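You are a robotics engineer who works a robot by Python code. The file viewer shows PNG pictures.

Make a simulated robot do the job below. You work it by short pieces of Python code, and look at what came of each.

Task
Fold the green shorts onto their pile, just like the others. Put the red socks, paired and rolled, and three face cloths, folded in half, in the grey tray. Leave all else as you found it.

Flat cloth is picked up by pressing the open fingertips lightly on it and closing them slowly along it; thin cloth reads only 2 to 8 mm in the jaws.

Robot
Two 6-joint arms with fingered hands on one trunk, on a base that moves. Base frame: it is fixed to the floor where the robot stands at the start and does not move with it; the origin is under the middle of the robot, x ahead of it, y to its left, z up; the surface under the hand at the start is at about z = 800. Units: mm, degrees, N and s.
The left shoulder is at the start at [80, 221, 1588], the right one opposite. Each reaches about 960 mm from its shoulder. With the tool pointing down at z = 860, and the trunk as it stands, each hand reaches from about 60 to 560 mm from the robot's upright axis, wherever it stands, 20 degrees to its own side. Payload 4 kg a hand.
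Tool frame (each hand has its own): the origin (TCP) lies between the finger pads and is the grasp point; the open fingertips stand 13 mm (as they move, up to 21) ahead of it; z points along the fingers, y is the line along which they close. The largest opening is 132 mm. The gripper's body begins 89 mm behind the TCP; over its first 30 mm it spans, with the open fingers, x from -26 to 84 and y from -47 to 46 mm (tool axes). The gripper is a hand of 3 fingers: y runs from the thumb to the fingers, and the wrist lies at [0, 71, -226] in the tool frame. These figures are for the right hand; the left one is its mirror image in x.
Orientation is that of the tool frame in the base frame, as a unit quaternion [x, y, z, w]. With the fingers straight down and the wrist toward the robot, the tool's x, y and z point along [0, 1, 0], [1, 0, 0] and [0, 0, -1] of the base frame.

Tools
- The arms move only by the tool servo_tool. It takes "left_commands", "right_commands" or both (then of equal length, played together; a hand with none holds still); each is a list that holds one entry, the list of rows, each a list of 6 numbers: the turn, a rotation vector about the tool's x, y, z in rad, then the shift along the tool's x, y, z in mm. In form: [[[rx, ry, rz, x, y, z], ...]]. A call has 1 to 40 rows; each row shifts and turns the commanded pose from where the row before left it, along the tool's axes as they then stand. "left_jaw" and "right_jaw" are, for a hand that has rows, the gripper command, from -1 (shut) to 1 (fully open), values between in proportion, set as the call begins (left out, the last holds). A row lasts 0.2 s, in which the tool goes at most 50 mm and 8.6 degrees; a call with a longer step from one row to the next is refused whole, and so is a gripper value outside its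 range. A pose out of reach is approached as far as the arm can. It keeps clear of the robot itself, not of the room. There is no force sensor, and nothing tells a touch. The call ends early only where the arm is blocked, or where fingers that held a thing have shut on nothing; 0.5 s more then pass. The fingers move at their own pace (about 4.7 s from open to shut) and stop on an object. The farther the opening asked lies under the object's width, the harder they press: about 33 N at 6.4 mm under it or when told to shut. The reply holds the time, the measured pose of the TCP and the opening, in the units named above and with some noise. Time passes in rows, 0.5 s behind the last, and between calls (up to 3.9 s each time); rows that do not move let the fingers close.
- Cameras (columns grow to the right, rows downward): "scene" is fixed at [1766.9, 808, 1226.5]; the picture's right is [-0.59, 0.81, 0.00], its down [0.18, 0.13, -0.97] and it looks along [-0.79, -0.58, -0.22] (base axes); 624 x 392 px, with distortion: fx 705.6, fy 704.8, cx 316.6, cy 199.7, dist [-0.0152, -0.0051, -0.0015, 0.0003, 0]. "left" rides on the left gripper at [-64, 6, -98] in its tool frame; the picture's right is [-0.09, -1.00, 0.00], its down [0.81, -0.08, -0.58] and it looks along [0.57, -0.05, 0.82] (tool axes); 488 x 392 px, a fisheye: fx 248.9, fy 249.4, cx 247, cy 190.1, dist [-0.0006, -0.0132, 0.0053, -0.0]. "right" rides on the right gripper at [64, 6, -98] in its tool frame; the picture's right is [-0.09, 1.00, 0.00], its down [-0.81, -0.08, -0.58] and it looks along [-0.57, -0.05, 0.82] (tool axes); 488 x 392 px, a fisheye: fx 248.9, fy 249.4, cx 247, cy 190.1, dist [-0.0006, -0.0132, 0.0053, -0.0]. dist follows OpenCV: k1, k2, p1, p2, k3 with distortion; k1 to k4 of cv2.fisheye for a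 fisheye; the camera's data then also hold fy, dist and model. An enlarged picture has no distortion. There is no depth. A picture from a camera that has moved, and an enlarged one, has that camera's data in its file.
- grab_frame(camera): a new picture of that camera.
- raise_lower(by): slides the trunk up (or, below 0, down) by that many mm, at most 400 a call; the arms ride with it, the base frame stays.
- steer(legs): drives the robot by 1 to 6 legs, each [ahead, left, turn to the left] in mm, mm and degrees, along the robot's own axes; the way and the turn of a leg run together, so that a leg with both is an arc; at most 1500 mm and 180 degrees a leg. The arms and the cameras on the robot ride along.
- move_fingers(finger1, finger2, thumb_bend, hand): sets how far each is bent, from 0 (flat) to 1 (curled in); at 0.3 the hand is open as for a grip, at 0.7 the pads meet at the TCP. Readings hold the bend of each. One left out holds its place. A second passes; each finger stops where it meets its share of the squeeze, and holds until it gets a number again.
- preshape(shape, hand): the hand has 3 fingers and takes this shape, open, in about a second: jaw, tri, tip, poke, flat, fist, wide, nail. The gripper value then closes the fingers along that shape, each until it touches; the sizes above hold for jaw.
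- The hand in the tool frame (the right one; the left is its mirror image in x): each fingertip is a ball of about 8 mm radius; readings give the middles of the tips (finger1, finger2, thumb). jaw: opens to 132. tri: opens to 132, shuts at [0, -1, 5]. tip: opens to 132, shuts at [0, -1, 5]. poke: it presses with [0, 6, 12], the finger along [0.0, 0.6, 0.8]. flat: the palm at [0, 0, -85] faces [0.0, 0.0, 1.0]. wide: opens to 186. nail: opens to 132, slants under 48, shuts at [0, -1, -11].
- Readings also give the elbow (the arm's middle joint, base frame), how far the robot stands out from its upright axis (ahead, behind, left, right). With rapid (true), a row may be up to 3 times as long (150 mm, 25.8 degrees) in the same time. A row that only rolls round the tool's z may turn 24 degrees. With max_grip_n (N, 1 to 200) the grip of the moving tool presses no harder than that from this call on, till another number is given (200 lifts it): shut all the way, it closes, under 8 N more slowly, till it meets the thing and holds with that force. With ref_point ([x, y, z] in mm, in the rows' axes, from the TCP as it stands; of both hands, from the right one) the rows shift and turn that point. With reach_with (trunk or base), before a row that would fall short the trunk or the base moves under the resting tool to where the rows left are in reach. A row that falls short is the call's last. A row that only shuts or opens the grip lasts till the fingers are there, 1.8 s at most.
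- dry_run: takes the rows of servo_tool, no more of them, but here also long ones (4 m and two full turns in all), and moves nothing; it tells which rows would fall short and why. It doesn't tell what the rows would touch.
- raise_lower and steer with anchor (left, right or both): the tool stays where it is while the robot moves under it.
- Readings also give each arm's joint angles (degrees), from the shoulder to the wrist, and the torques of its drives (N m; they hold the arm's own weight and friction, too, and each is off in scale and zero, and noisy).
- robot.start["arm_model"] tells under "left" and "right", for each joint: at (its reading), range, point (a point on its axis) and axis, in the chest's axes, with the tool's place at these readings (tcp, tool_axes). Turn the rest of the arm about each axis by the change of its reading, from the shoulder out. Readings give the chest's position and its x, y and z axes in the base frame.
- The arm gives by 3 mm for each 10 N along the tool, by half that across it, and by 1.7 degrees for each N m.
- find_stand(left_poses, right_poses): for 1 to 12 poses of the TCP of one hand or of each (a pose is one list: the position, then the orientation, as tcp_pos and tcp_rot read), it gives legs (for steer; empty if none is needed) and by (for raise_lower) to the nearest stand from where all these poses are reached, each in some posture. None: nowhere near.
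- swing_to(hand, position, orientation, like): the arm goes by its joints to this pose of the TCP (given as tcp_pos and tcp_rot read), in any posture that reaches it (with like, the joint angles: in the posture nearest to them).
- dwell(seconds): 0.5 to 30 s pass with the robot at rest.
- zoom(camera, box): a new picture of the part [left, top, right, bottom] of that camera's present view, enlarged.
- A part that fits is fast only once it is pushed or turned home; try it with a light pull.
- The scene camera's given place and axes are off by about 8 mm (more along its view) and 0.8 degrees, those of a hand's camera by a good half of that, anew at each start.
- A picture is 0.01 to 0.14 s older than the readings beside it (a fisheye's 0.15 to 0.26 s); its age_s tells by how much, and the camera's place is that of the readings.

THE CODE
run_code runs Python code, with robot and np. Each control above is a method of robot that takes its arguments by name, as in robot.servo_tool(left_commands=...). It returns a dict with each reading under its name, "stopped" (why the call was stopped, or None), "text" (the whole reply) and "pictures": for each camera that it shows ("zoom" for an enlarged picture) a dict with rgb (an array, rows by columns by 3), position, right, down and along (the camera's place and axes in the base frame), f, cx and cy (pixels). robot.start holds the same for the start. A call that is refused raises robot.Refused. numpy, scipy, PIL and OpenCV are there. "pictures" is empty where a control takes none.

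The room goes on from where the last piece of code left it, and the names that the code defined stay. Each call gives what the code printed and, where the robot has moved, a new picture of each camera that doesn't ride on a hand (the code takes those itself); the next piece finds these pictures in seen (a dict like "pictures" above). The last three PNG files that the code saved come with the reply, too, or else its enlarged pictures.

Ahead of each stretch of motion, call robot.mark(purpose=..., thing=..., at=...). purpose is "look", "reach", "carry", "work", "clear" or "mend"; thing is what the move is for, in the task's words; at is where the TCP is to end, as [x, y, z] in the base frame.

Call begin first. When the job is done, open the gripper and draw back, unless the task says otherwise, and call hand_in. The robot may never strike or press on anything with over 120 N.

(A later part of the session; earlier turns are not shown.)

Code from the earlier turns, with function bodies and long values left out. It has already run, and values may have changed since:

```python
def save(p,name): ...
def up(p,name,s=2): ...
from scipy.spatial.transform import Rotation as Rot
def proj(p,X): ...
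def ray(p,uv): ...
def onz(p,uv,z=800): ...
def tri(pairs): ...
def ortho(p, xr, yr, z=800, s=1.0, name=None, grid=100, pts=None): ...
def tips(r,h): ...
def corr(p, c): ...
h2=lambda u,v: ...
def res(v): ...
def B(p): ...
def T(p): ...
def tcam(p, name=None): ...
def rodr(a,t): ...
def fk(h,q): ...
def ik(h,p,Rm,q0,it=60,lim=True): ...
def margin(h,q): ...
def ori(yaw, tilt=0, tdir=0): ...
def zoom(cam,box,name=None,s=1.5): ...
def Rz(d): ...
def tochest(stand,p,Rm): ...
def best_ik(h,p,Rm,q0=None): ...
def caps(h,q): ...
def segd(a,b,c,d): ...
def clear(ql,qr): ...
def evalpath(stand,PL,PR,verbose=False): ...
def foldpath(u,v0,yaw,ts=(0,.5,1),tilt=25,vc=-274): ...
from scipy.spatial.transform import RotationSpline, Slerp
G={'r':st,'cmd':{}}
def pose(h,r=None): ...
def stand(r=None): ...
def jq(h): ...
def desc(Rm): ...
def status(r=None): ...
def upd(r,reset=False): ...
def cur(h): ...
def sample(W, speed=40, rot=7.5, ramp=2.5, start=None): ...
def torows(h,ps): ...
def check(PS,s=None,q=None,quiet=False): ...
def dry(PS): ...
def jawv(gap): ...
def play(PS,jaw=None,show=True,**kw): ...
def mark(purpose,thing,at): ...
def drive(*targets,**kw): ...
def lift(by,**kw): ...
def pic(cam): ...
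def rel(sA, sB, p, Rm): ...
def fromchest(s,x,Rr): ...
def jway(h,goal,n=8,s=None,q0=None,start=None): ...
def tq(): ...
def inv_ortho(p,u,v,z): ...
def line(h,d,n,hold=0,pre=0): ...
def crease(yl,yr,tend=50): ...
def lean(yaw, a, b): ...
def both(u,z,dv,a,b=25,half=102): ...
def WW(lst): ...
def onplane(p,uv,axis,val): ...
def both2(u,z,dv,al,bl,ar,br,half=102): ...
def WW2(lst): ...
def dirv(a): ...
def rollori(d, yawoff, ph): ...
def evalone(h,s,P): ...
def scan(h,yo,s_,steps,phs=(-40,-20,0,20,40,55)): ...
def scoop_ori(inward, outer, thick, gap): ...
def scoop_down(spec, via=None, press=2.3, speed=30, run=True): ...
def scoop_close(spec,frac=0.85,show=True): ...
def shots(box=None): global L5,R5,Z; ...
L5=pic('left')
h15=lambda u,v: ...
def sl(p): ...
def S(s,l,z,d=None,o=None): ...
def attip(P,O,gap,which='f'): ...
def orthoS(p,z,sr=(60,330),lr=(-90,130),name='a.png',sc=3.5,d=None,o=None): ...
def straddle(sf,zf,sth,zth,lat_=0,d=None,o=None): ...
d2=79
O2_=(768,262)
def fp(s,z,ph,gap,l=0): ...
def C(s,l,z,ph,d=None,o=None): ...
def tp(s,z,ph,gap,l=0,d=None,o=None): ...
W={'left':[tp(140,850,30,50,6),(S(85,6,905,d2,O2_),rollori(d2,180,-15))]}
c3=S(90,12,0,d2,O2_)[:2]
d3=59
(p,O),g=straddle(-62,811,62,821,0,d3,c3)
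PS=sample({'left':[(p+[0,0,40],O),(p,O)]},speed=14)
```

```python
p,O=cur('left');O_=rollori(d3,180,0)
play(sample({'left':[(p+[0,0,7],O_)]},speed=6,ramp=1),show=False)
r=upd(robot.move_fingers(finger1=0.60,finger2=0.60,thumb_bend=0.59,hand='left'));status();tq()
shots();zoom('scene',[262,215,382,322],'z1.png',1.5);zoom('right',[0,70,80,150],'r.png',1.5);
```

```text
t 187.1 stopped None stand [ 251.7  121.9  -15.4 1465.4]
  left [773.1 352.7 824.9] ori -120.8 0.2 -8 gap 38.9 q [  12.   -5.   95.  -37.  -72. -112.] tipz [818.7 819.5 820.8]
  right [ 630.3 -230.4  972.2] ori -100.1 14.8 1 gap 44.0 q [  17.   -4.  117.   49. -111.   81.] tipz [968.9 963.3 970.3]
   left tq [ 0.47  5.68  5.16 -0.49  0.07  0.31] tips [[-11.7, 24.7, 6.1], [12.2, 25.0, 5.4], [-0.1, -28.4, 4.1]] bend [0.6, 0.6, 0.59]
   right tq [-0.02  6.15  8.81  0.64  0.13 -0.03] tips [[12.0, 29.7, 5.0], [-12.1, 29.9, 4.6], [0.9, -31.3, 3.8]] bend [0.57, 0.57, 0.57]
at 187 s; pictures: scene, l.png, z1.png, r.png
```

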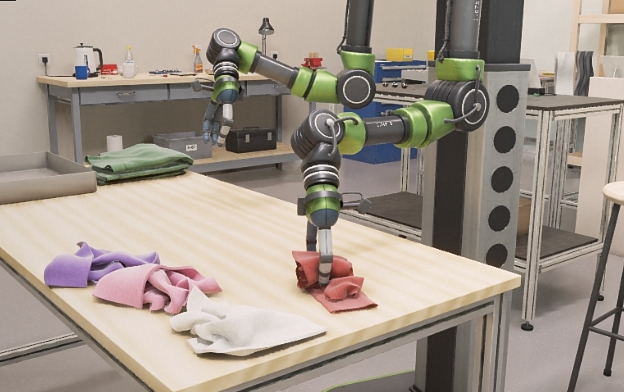

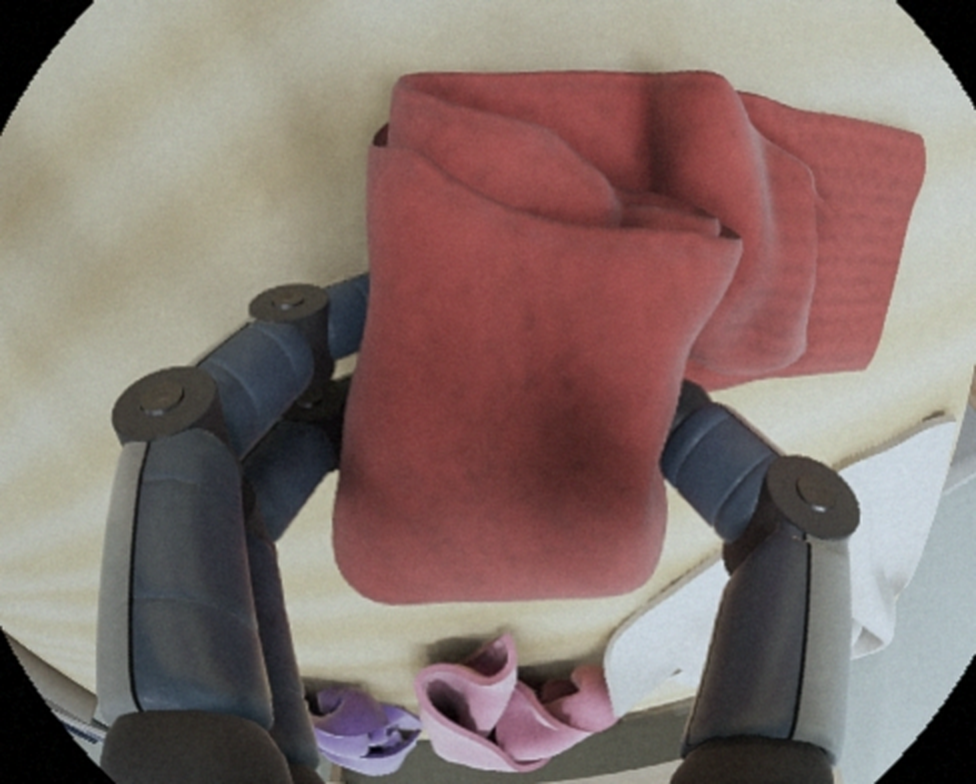

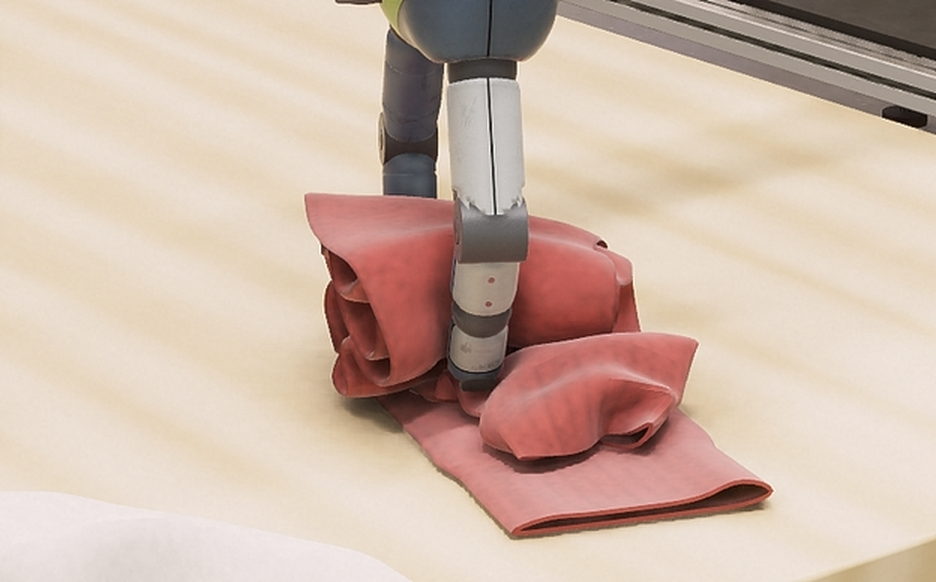

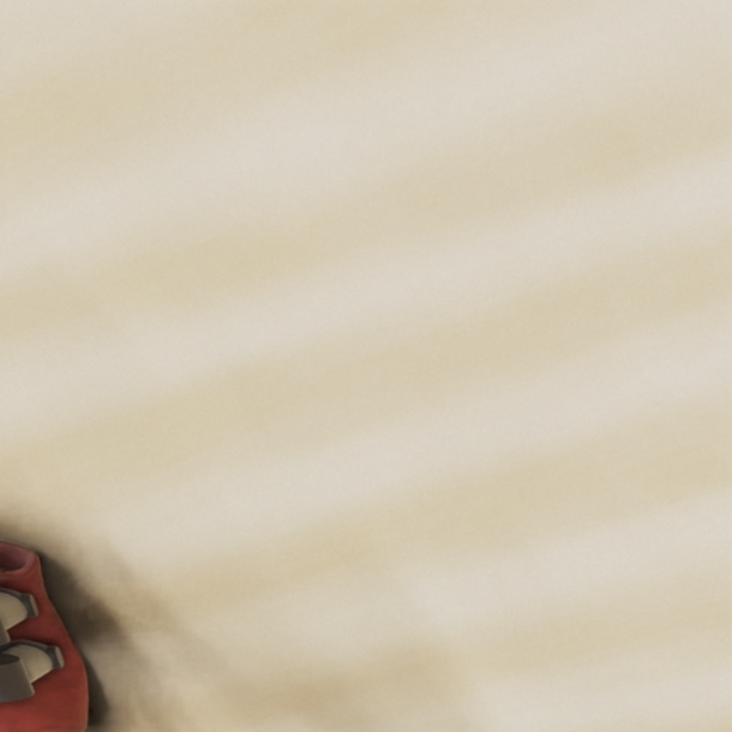

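```python
p,O=pose('left');th=p+O@[0,-28.4,4.1];print(th)
def TH_(s,l,z,d,ph,y=-28.4):
    O=rollori(d,180,ph); return (S(s,l,z,72,th[:2])-O@[0,y,4.1],O)
W={'left':[TH_(1,3,826,63,22),TH_(3,7,829,68,45),TH_(7,11,830,72,68)]}
PS=sample(W,speed=12,rot=7);w,_=check(PS)
if w['err']<3:
    play(PS)
    shots();zoom('scene',[262,215,382,322],'z1.png',1.5);zoom('right',[0,70,80,150],'r.png',1.5);
```

```text
[787.64268238 377.11130036 820.84456097]
check 13 rows {'err': 0.2, 'marg': 20.1, 'clear': 317.6, 'jump': 7.7, 'elbz': 1088.8} [] {'left': [44.0, 24.0, 50.0, 19.0, -95.0, -138.0]}
t 190.2 stopped None stand [ 251.7  121.9  -15.3 1465.4]
  left [776.9 381.2 854.9] ori -107.9 68.0 -108 gap 38.5 q [  44.   24.   49.   19.  -95. -139.] tipz [876.7 876.  827. ]
  right [ 630.4 -229.8  972.4] ori -100.1 14.8 1 gap 44.0 q [  18.   -4.  117.   49. -111.   81.] tipz [969.1 963.5 970.5]
at 191 s; pictures: scene, l.png, z1.png, r.png
```

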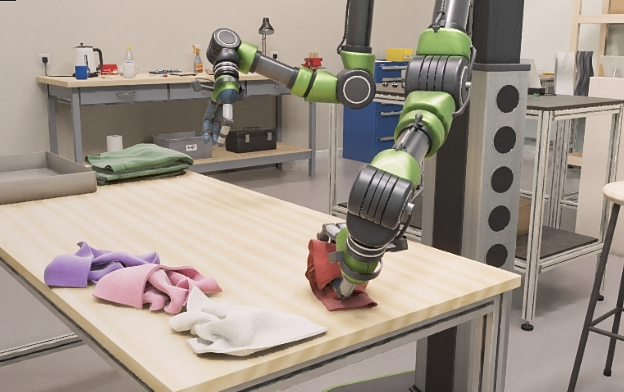

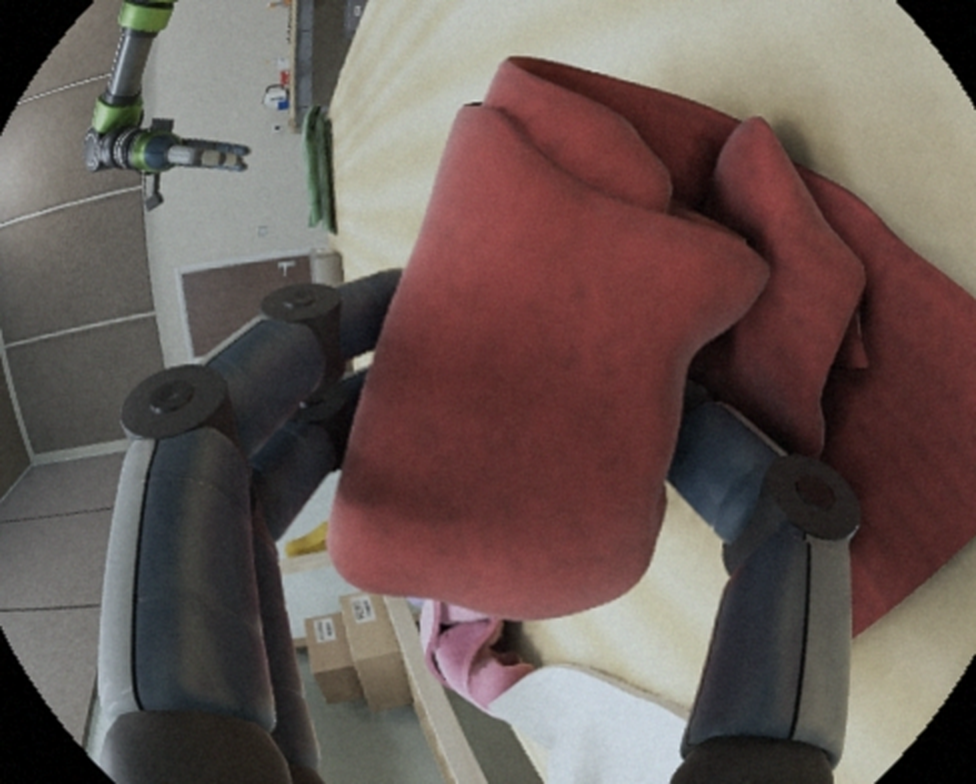

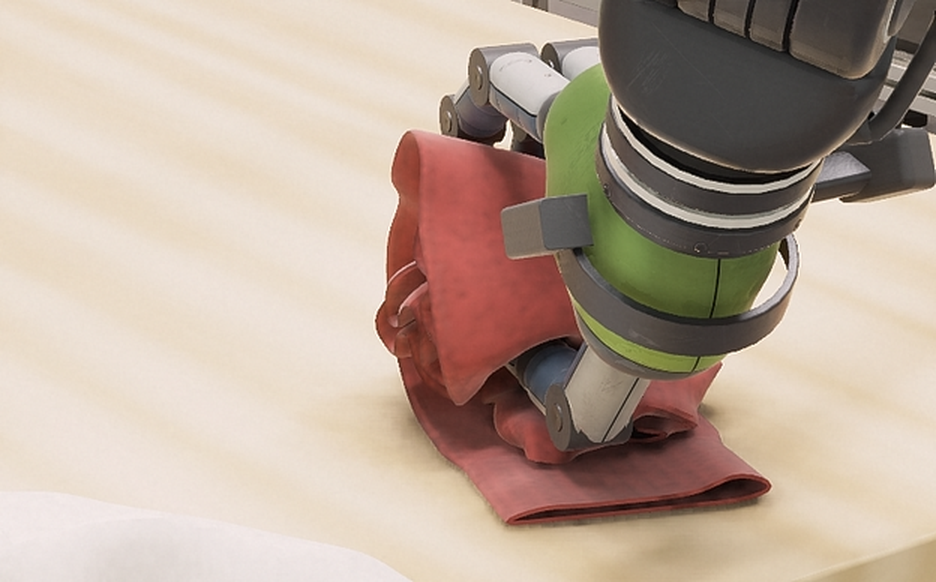

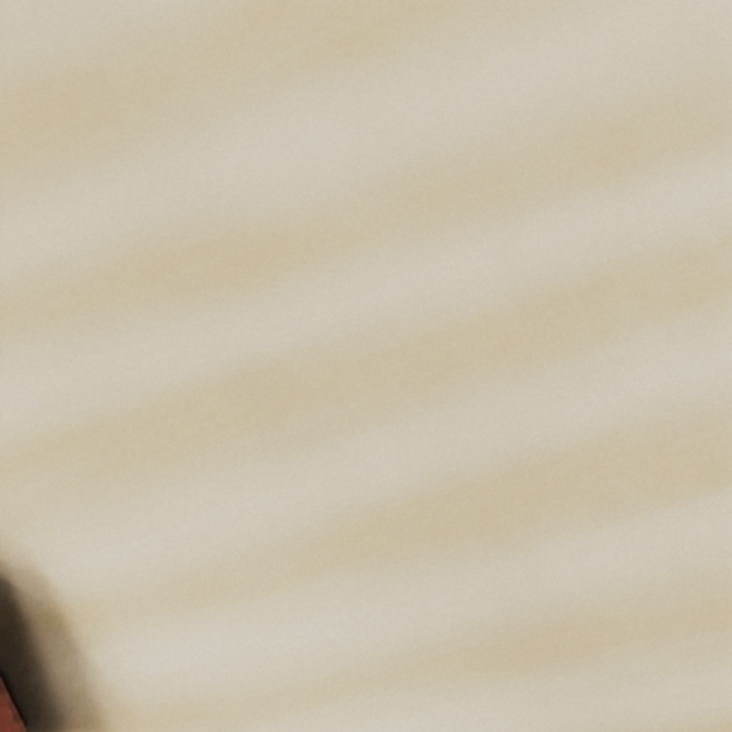

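```python
f0=T(tips(G['r'],'left'))[:2].mean(0);print(f0)
def fq(s,z,ph,gap,l=0): return attip(S(s,l,z,72,f0[:2]),rollori(72,180,ph),gap)
W={'left':[fq(4,878,52,56),fq(22,876,40,66),fq(45,866,32,66),fq(60,854,24,66)]}
for (p,O),g in zip(W['left'],(56,66,66,66)): print(p.round(),(p+O@[0,-g/2-8.5,4]).round())
PS=sample(W,speed=10,rot=5,ramp=1);w,_=check(PS)
play(PS,jaw={'left':66},show=False)
W={'left':[fq(55,885,12,70),(S(50,0,915,72,f0[:2]),rollori(72,180,-12))]}
PS=sample(W,speed=18);check(PS);play(PS,jaw={'left':96})
shots();zoom('scene',[272,230,392,322],'z1.png',1.5);orthoS(L5,830,(-70,150),(-100,100),'r.png',d=72,o=f0[:2]);
```

```text
[772.72994236 367.81220743 876.34678502]
[782. 396. 853.] [788. 415. 821.]
[790. 422. 853.] [799. 449. 824.]
[798. 446. 849.] [808. 478. 823.]
[803. 462. 842.] [815. 497. 821.]
check 12 rows {'err': 0.3, 'marg': 20.5, 'clear': 317.6, 'jump': 5.2, 'elbz': 1107.1} [] {'left': [38.0, 12.0, 79.0, -12.0, -81.0, -129.0]}
check 9 rows {'err': 0.2, 'marg': 30.5, 'clear': 317.6, 'jump': 6.5, 'elbz': 1089.3} [] {'left': [14.0, -2.0, 104.0, -49.0, -84.0, -109.0]}
t 195.9 stopped None stand [ 251.7  121.9  -15.3 1465.4]
  left [788.3 416.5 912.1] ori -108.0 11.8 71 gap 96.9 q [  15.   -3.  104.  -49.  -84. -110.] tipz [895.8 896.4 920.3]
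  right [ 630.3 -230.4  972.3] ori -100.1 14.8 1 gap 44.0 q [  17.   -4.  117.   49. -111.   81.] tipz [969.  963.4 970.4]
at 196 s; pictures: scene, l.png, z1.png, r.png
```

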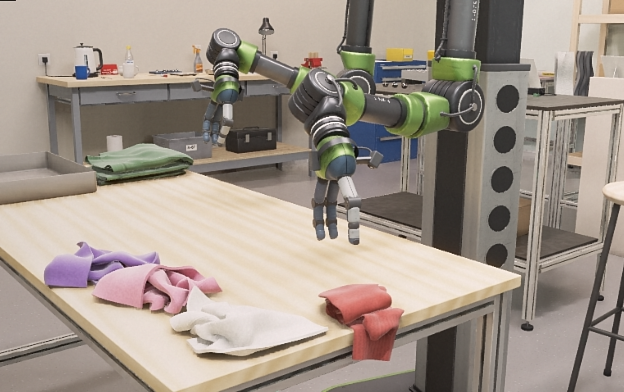

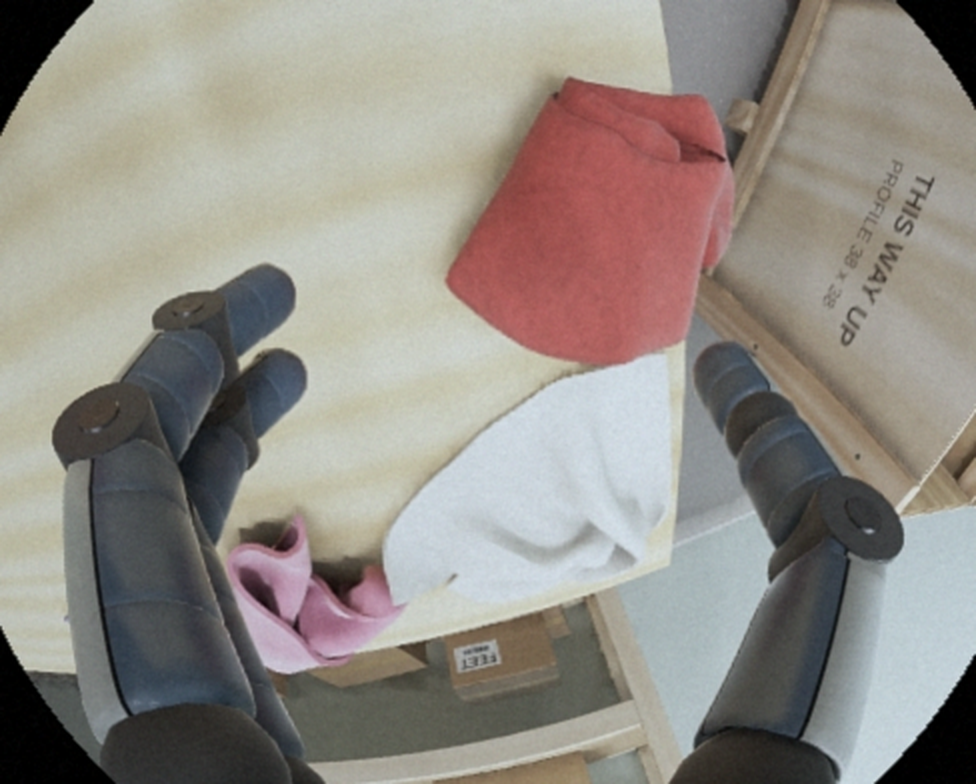

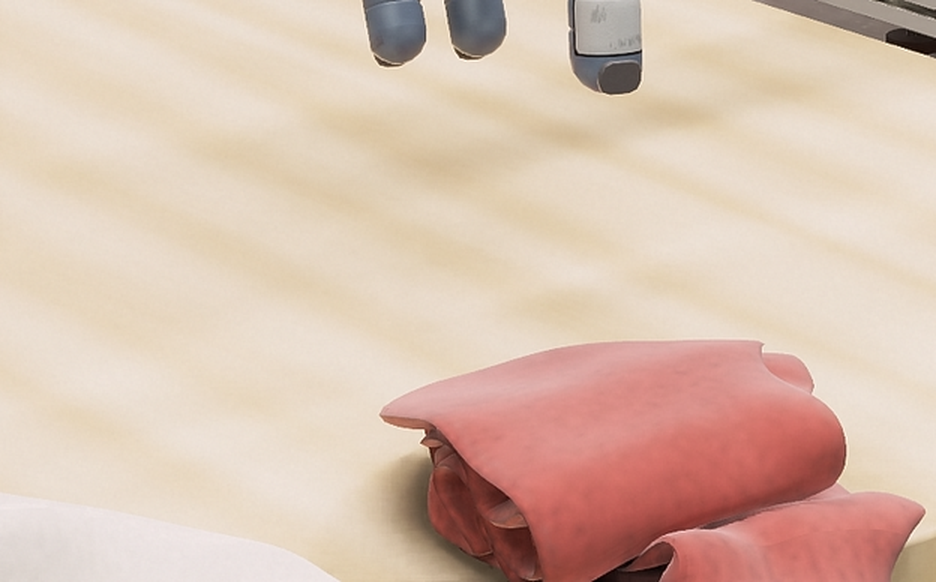

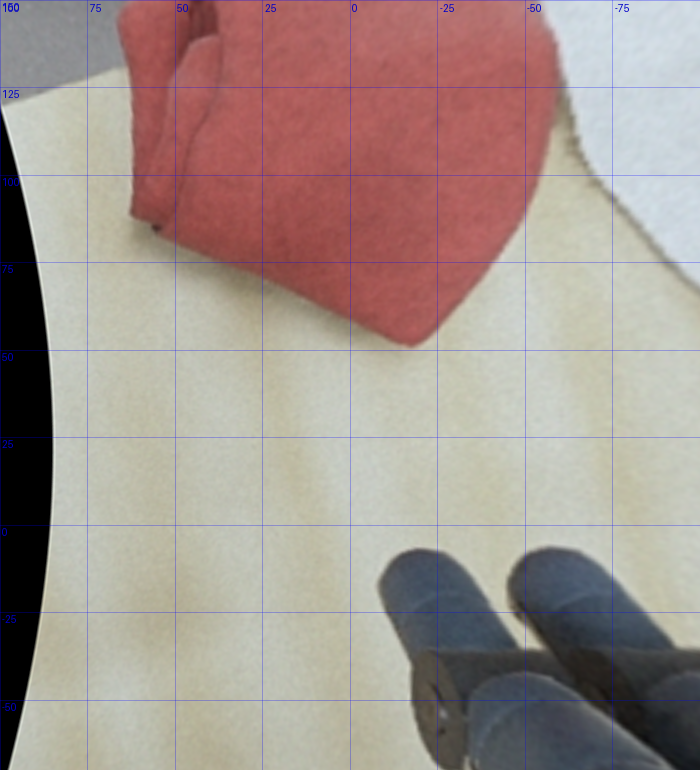

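```python
ZL=tcam(zoom('left',[205,25,385,200],'z2.png',1.6),'left');Z=tcam(zoom('scene',[305,270,420,370],'z1.png',2),'scene')
ortho(L5,(700,920),(380,580),z=835,s=3.5,name='a.png',grid=25);
```

```text
at 196 s; pictures: z2.png, z1.png, a.png
```

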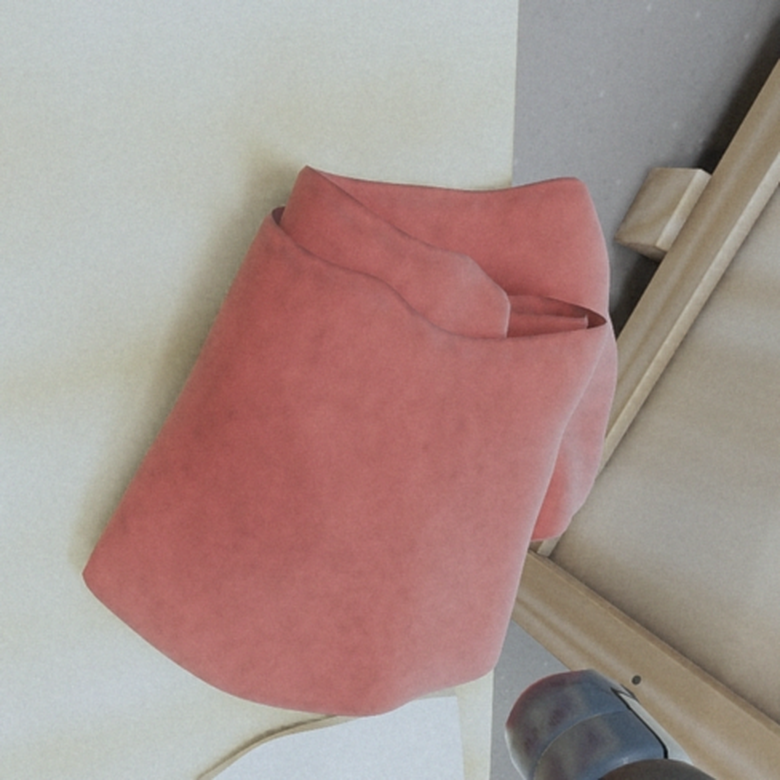

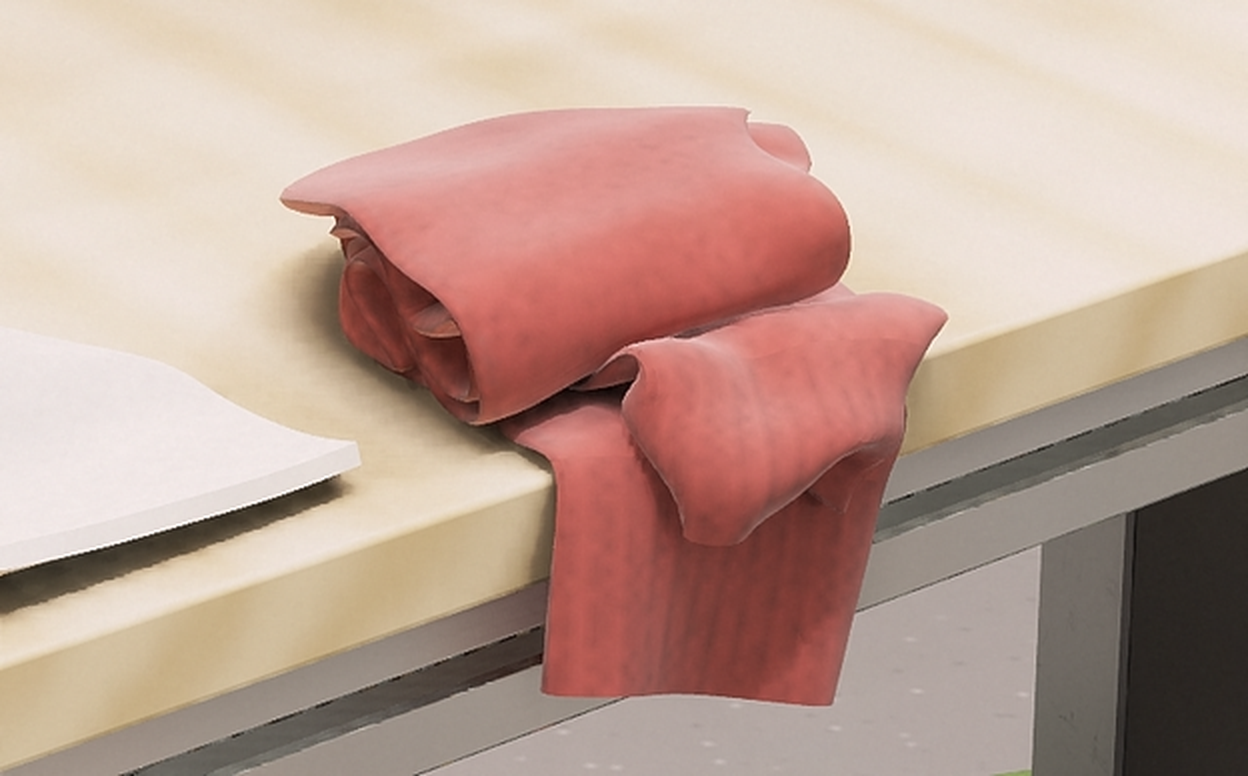

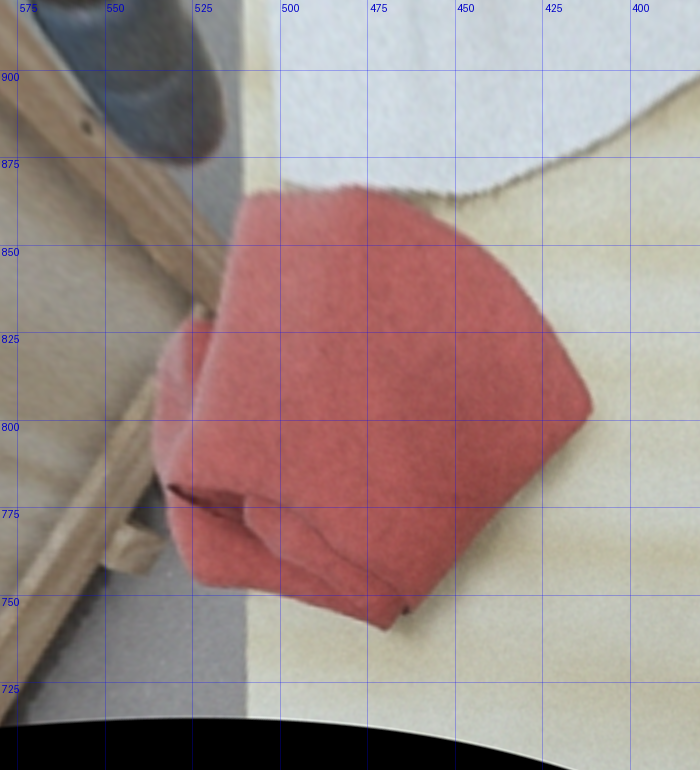

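```python
d4=60;o4=(776,438)
def f4(s,z,ph,gap=56,l=0): return attip(S(s,l,z,d4,o4),rollori(d4,180,ph),gap)
mark('mend','red socks',S(30,0,830,d4,o4))
W={'left':[f4(-35,850,-35),f4(-25,818,-47),f4(6,813,-48)]}
PS=sample(W,speed=16);w,_=check(PS);d=dry(PS)
if w['err']<3:
    play(PS,jaw={'left':56})
    shots();zoom('scene',[290,240,420,370],'z1.png',1.5);
```

```text
check 10 rows {'err': 0.3, 'marg': 32.0, 'clear': 317.6, 'jump': 8.6, 'elbz': 1088.7} [] {'left': [8.0, -8.0, 79.0, -96.0, -68.0, -70.0]}
dry: every row is in reach
left fingertips at the last pose, as now bent (base frame): [[851.0, 222.0, 796.0], [868.0, 205.0, 797.0], [913.0, 266.0, 881.0]]
t 198.4 stopped None stand [ 251.7  121.9  -15.4 1465.4]
  left [788.8 461.  840.4] ori -120.1 47.9 60 gap 55.9 q [  9.  -8.  79. -96. -67. -70.] tipz [810.4 811.1 865.9]
  right [ 630.2 -230.5  972.2] ori -100.1 14.8 1 gap 44.0 q [  17.   -4.  117.   49. -111.   81.] tipz [968.9 963.3 970.3]
at 199 s; pictures: scene, l.png, r.png, z1.png
```

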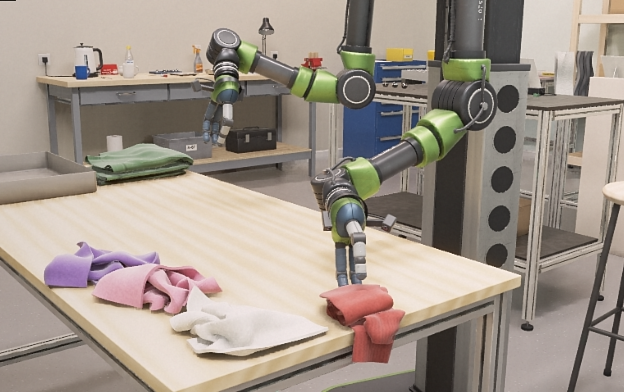

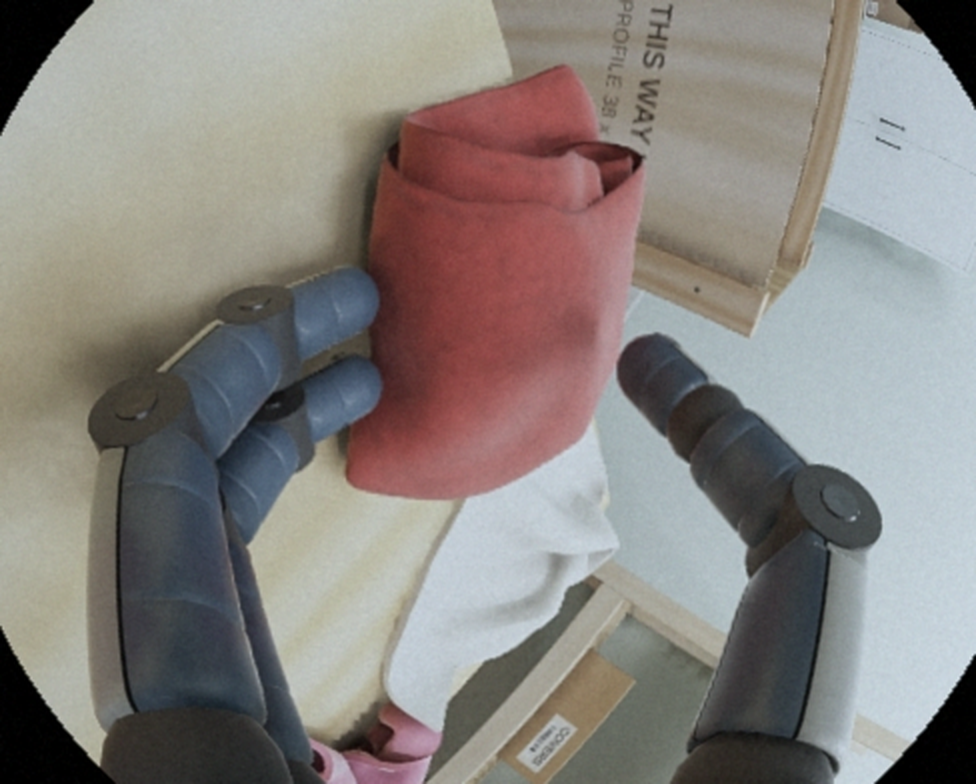

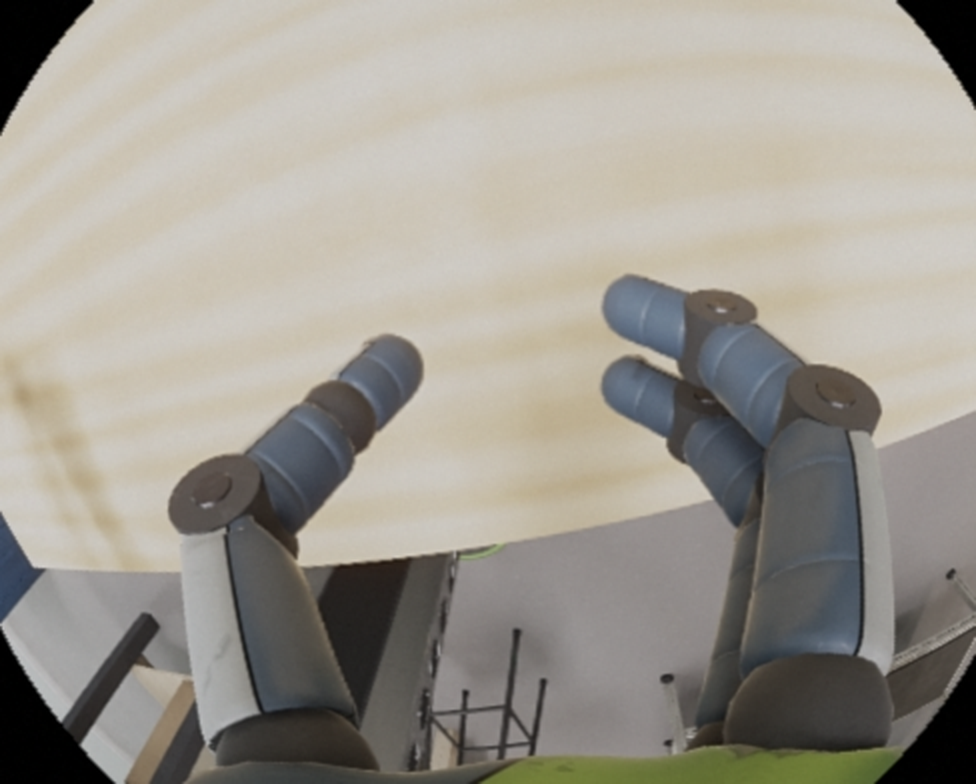

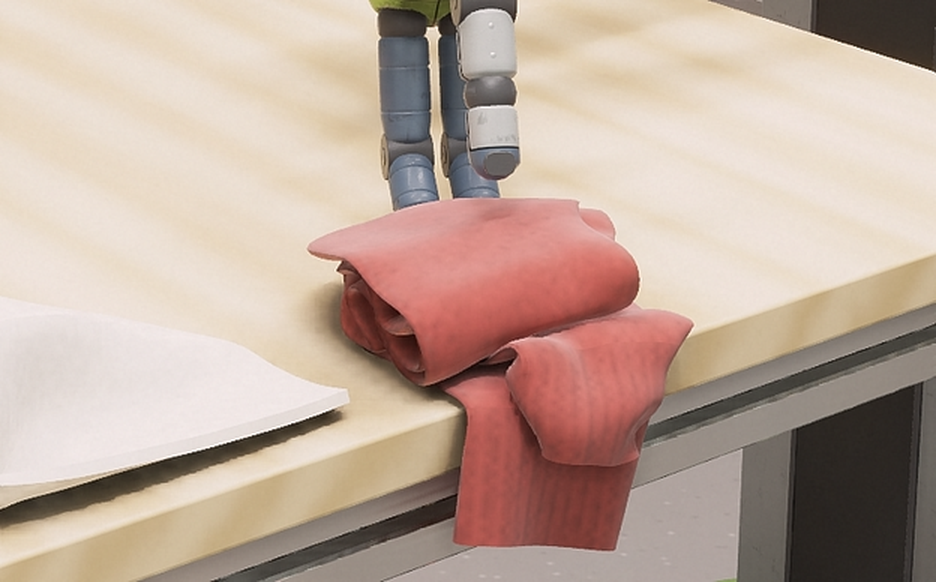

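```python
p,O=cur('left');p2=p+dirv(d4)*4+[0,0,-14];O2=rollori(d4,180,-36);sl_=Slerp([0,1],Rot.from_matrix([O,O2]))
ps=[(p+(p2-p)*t,sl_(t).as_matrix()) for t in (0,.1,.25,.4,.55,.7,.85,1,1,1,1,1)]
play({'left':ps},jaw={'left':0},max_grip_n=25)
shots();zoom('scene',[290,240,420,370],'z1.png',1.5);
```

```text
t 204.3 stopped None stand [ 251.7  121.9  -15.4 1465.4]
  left [790.8 464.4 827.7] ori -120.1 36.1 60 gap 0.0 q [ 14.  -8.  84. -82. -60. -81.] tipz [820.4 819.2 830.2]
  right [ 630.2 -230.7  972.2] ori -100.1 14.8 1 gap 44.0 q [  17.   -4.  117.   49. -111.   81.] tipz [968.9 963.3 970.3]
at 204 s; pictures: scene, l.png, r.png, z1.png
```

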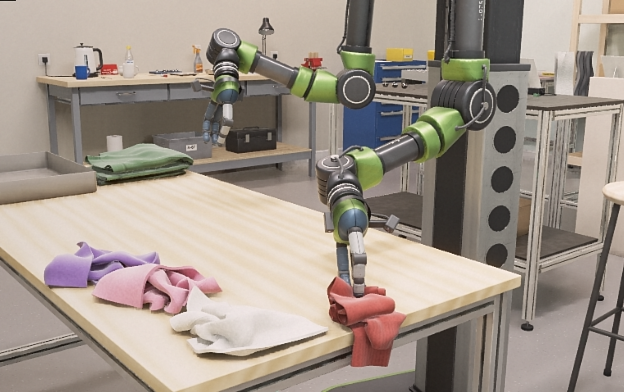

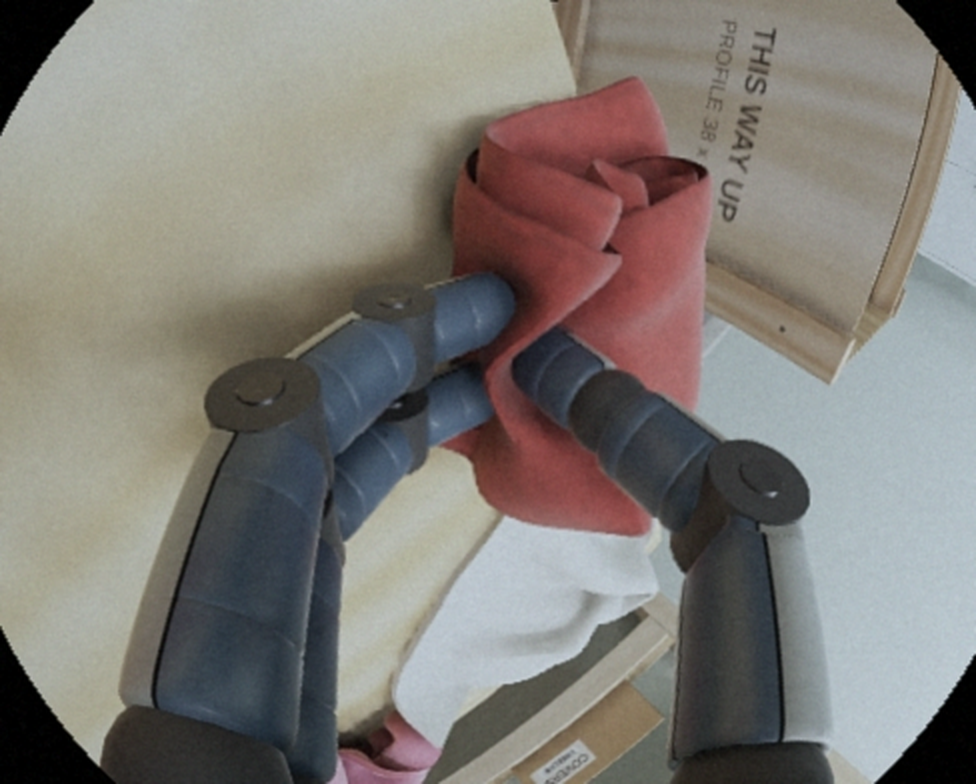

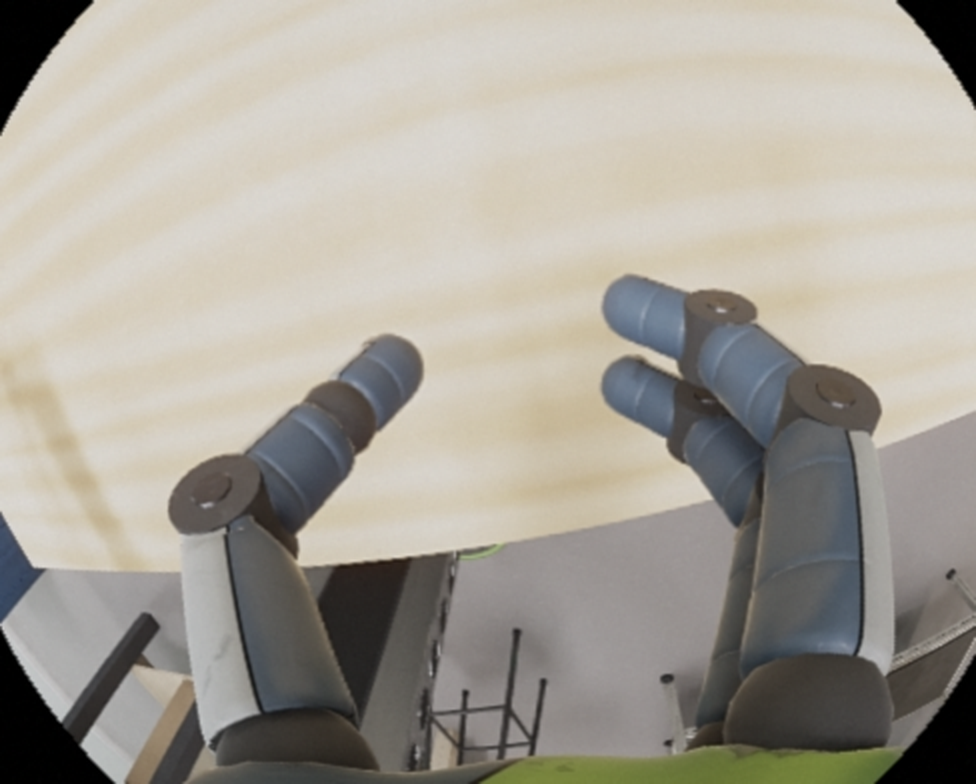

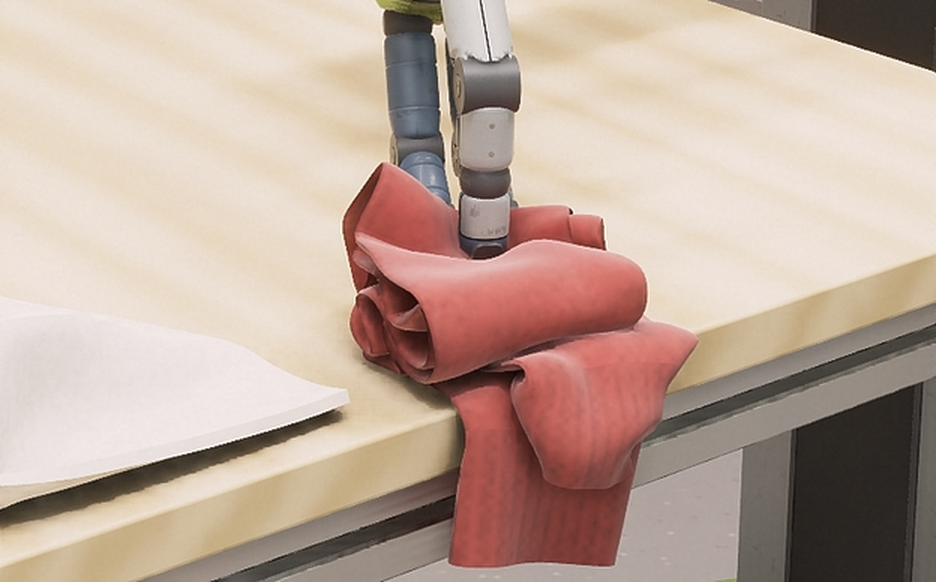

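```python
def C4(u,v,z,ph,d=65): return (np.array([u,v,z],float),rollori(d,180,ph))
PS=sample({'left':[C4(778,430,842,-32,62),C4(745,340,862,-15),C4(720,270,925,15)]},speed=16);w,_=check(PS)
play(PS)
shots();zoom('scene',[240,170,400,320],'z1.png',2);
```

```text
check 18 rows {'err': 0.3, 'marg': 14.7, 'clear': 317.7, 'jump': 5.0, 'elbz': 1088.7} [] {'left': [6.0, -6.0, 115.0, -24.0, -100.0, -112.0]}
t 208.3 stopped None stand [ 251.7  121.9  -15.4 1465.4]
  left [719.9 271.2 922.7] ori -115.0 14.8 -115 gap 0.0 q [   7.   -7.  115.  -24. -100. -112.] tipz [918.2 918.6 917.8]
  right [ 630.3 -230.5  972.2] ori -100.1 14.8 1 gap 44.0 q [  17.   -4.  117.   49. -111.   81.] tipz [968.9 963.3 970.3]
at 209 s; pictures: scene, l.png, r.png, z1.png
```

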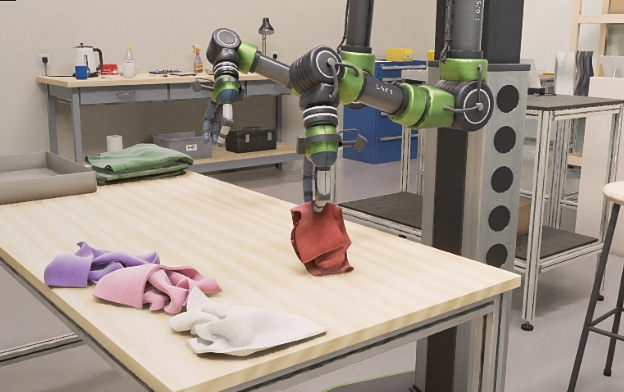

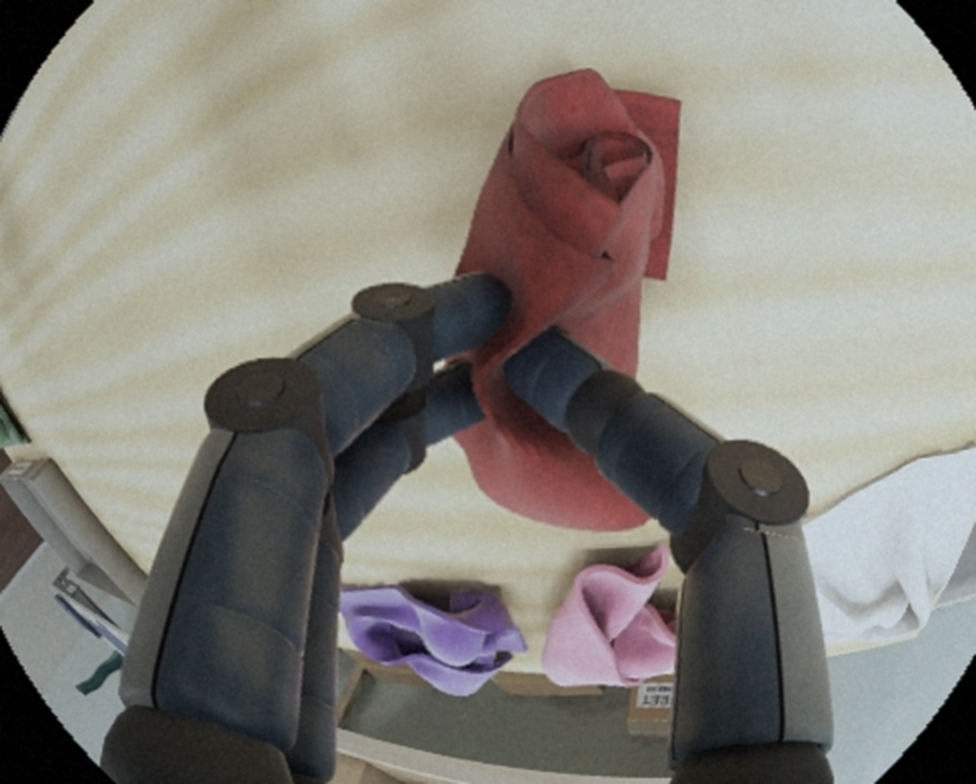

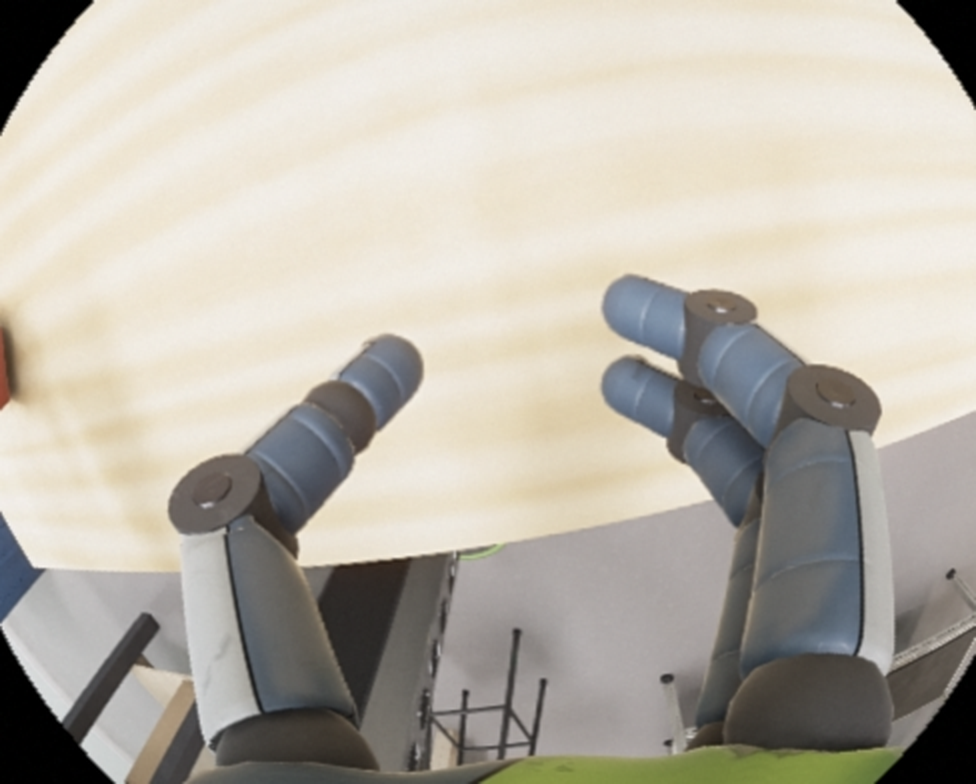

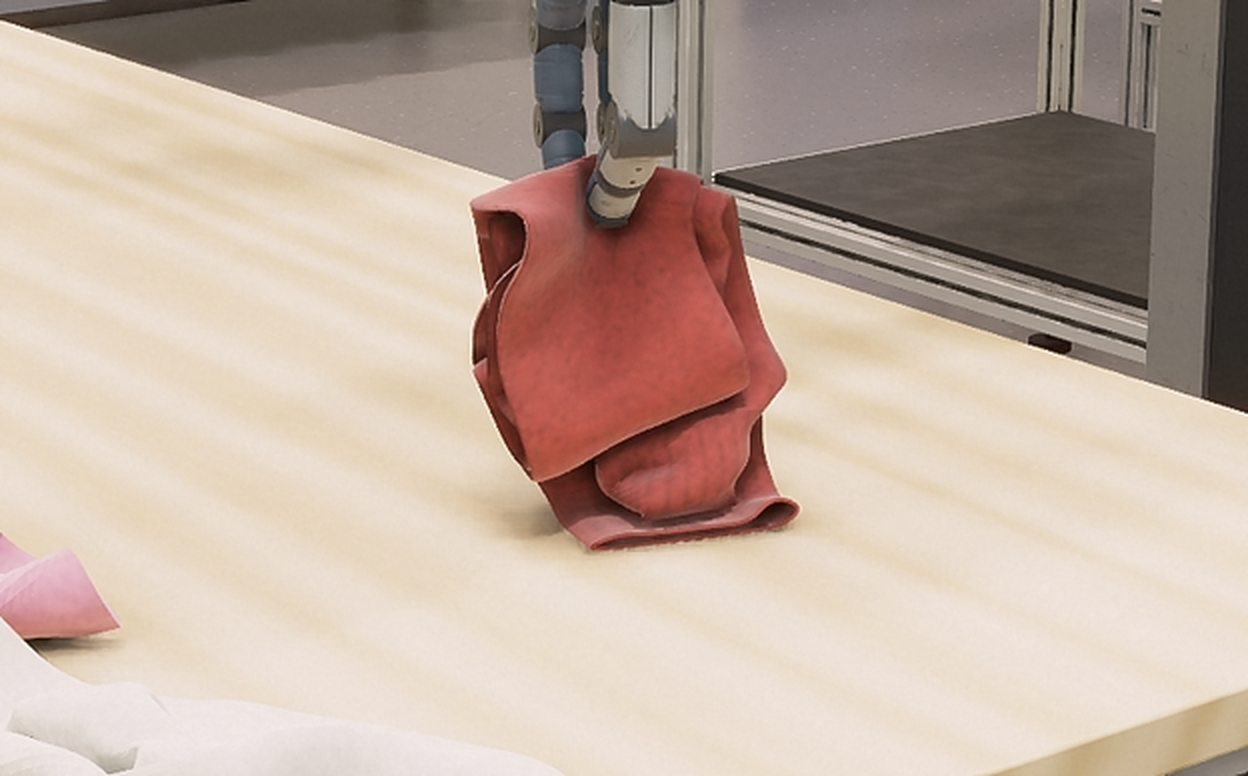

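```python
mark('work','red socks',[735,305,848])
def C5(s,z,ph): return (S(s,0,z,68,(720,271)),rollori(68,180,ph))
PS=sample({'left':[C5(-20,893,22),C5(-12,875,34),C5(14,858,48),C5(34,848,56)]},speed=10,rot=6);w,_=check(PS)
play(PS)
shots();zoom('scene',[270,200,390,300],'z1.png',2);zoom('right',[0,130,80,210],'r.png',1.5);
```

```text
check 14 rows {'err': 0.2, 'marg': 14.7, 'clear': 317.6, 'jump': 5.4, 'elbz': 1088.7} [] {'left': [33.0, 7.0, 79.0, 12.0, -96.0, -129.0]}
t 212.5 stopped None stand [ 251.7  121.9  -15.4 1465.4]
  left [732.7 303.5 845.8] ori -112.2 56.2 -112 gap 0.0 q [  33.    7.   78.   12.  -96. -130.] tipz [847.1 848.  836.2]
  right [ 630.1 -230.3  972.3] ori -100.1 14.8 1 gap 44.0 q [  17.   -4.  117.   49. -111.   81.] tipz [969.  963.4 970.4]
at 212 s; pictures: scene, l.png, z1.png, r.png
```

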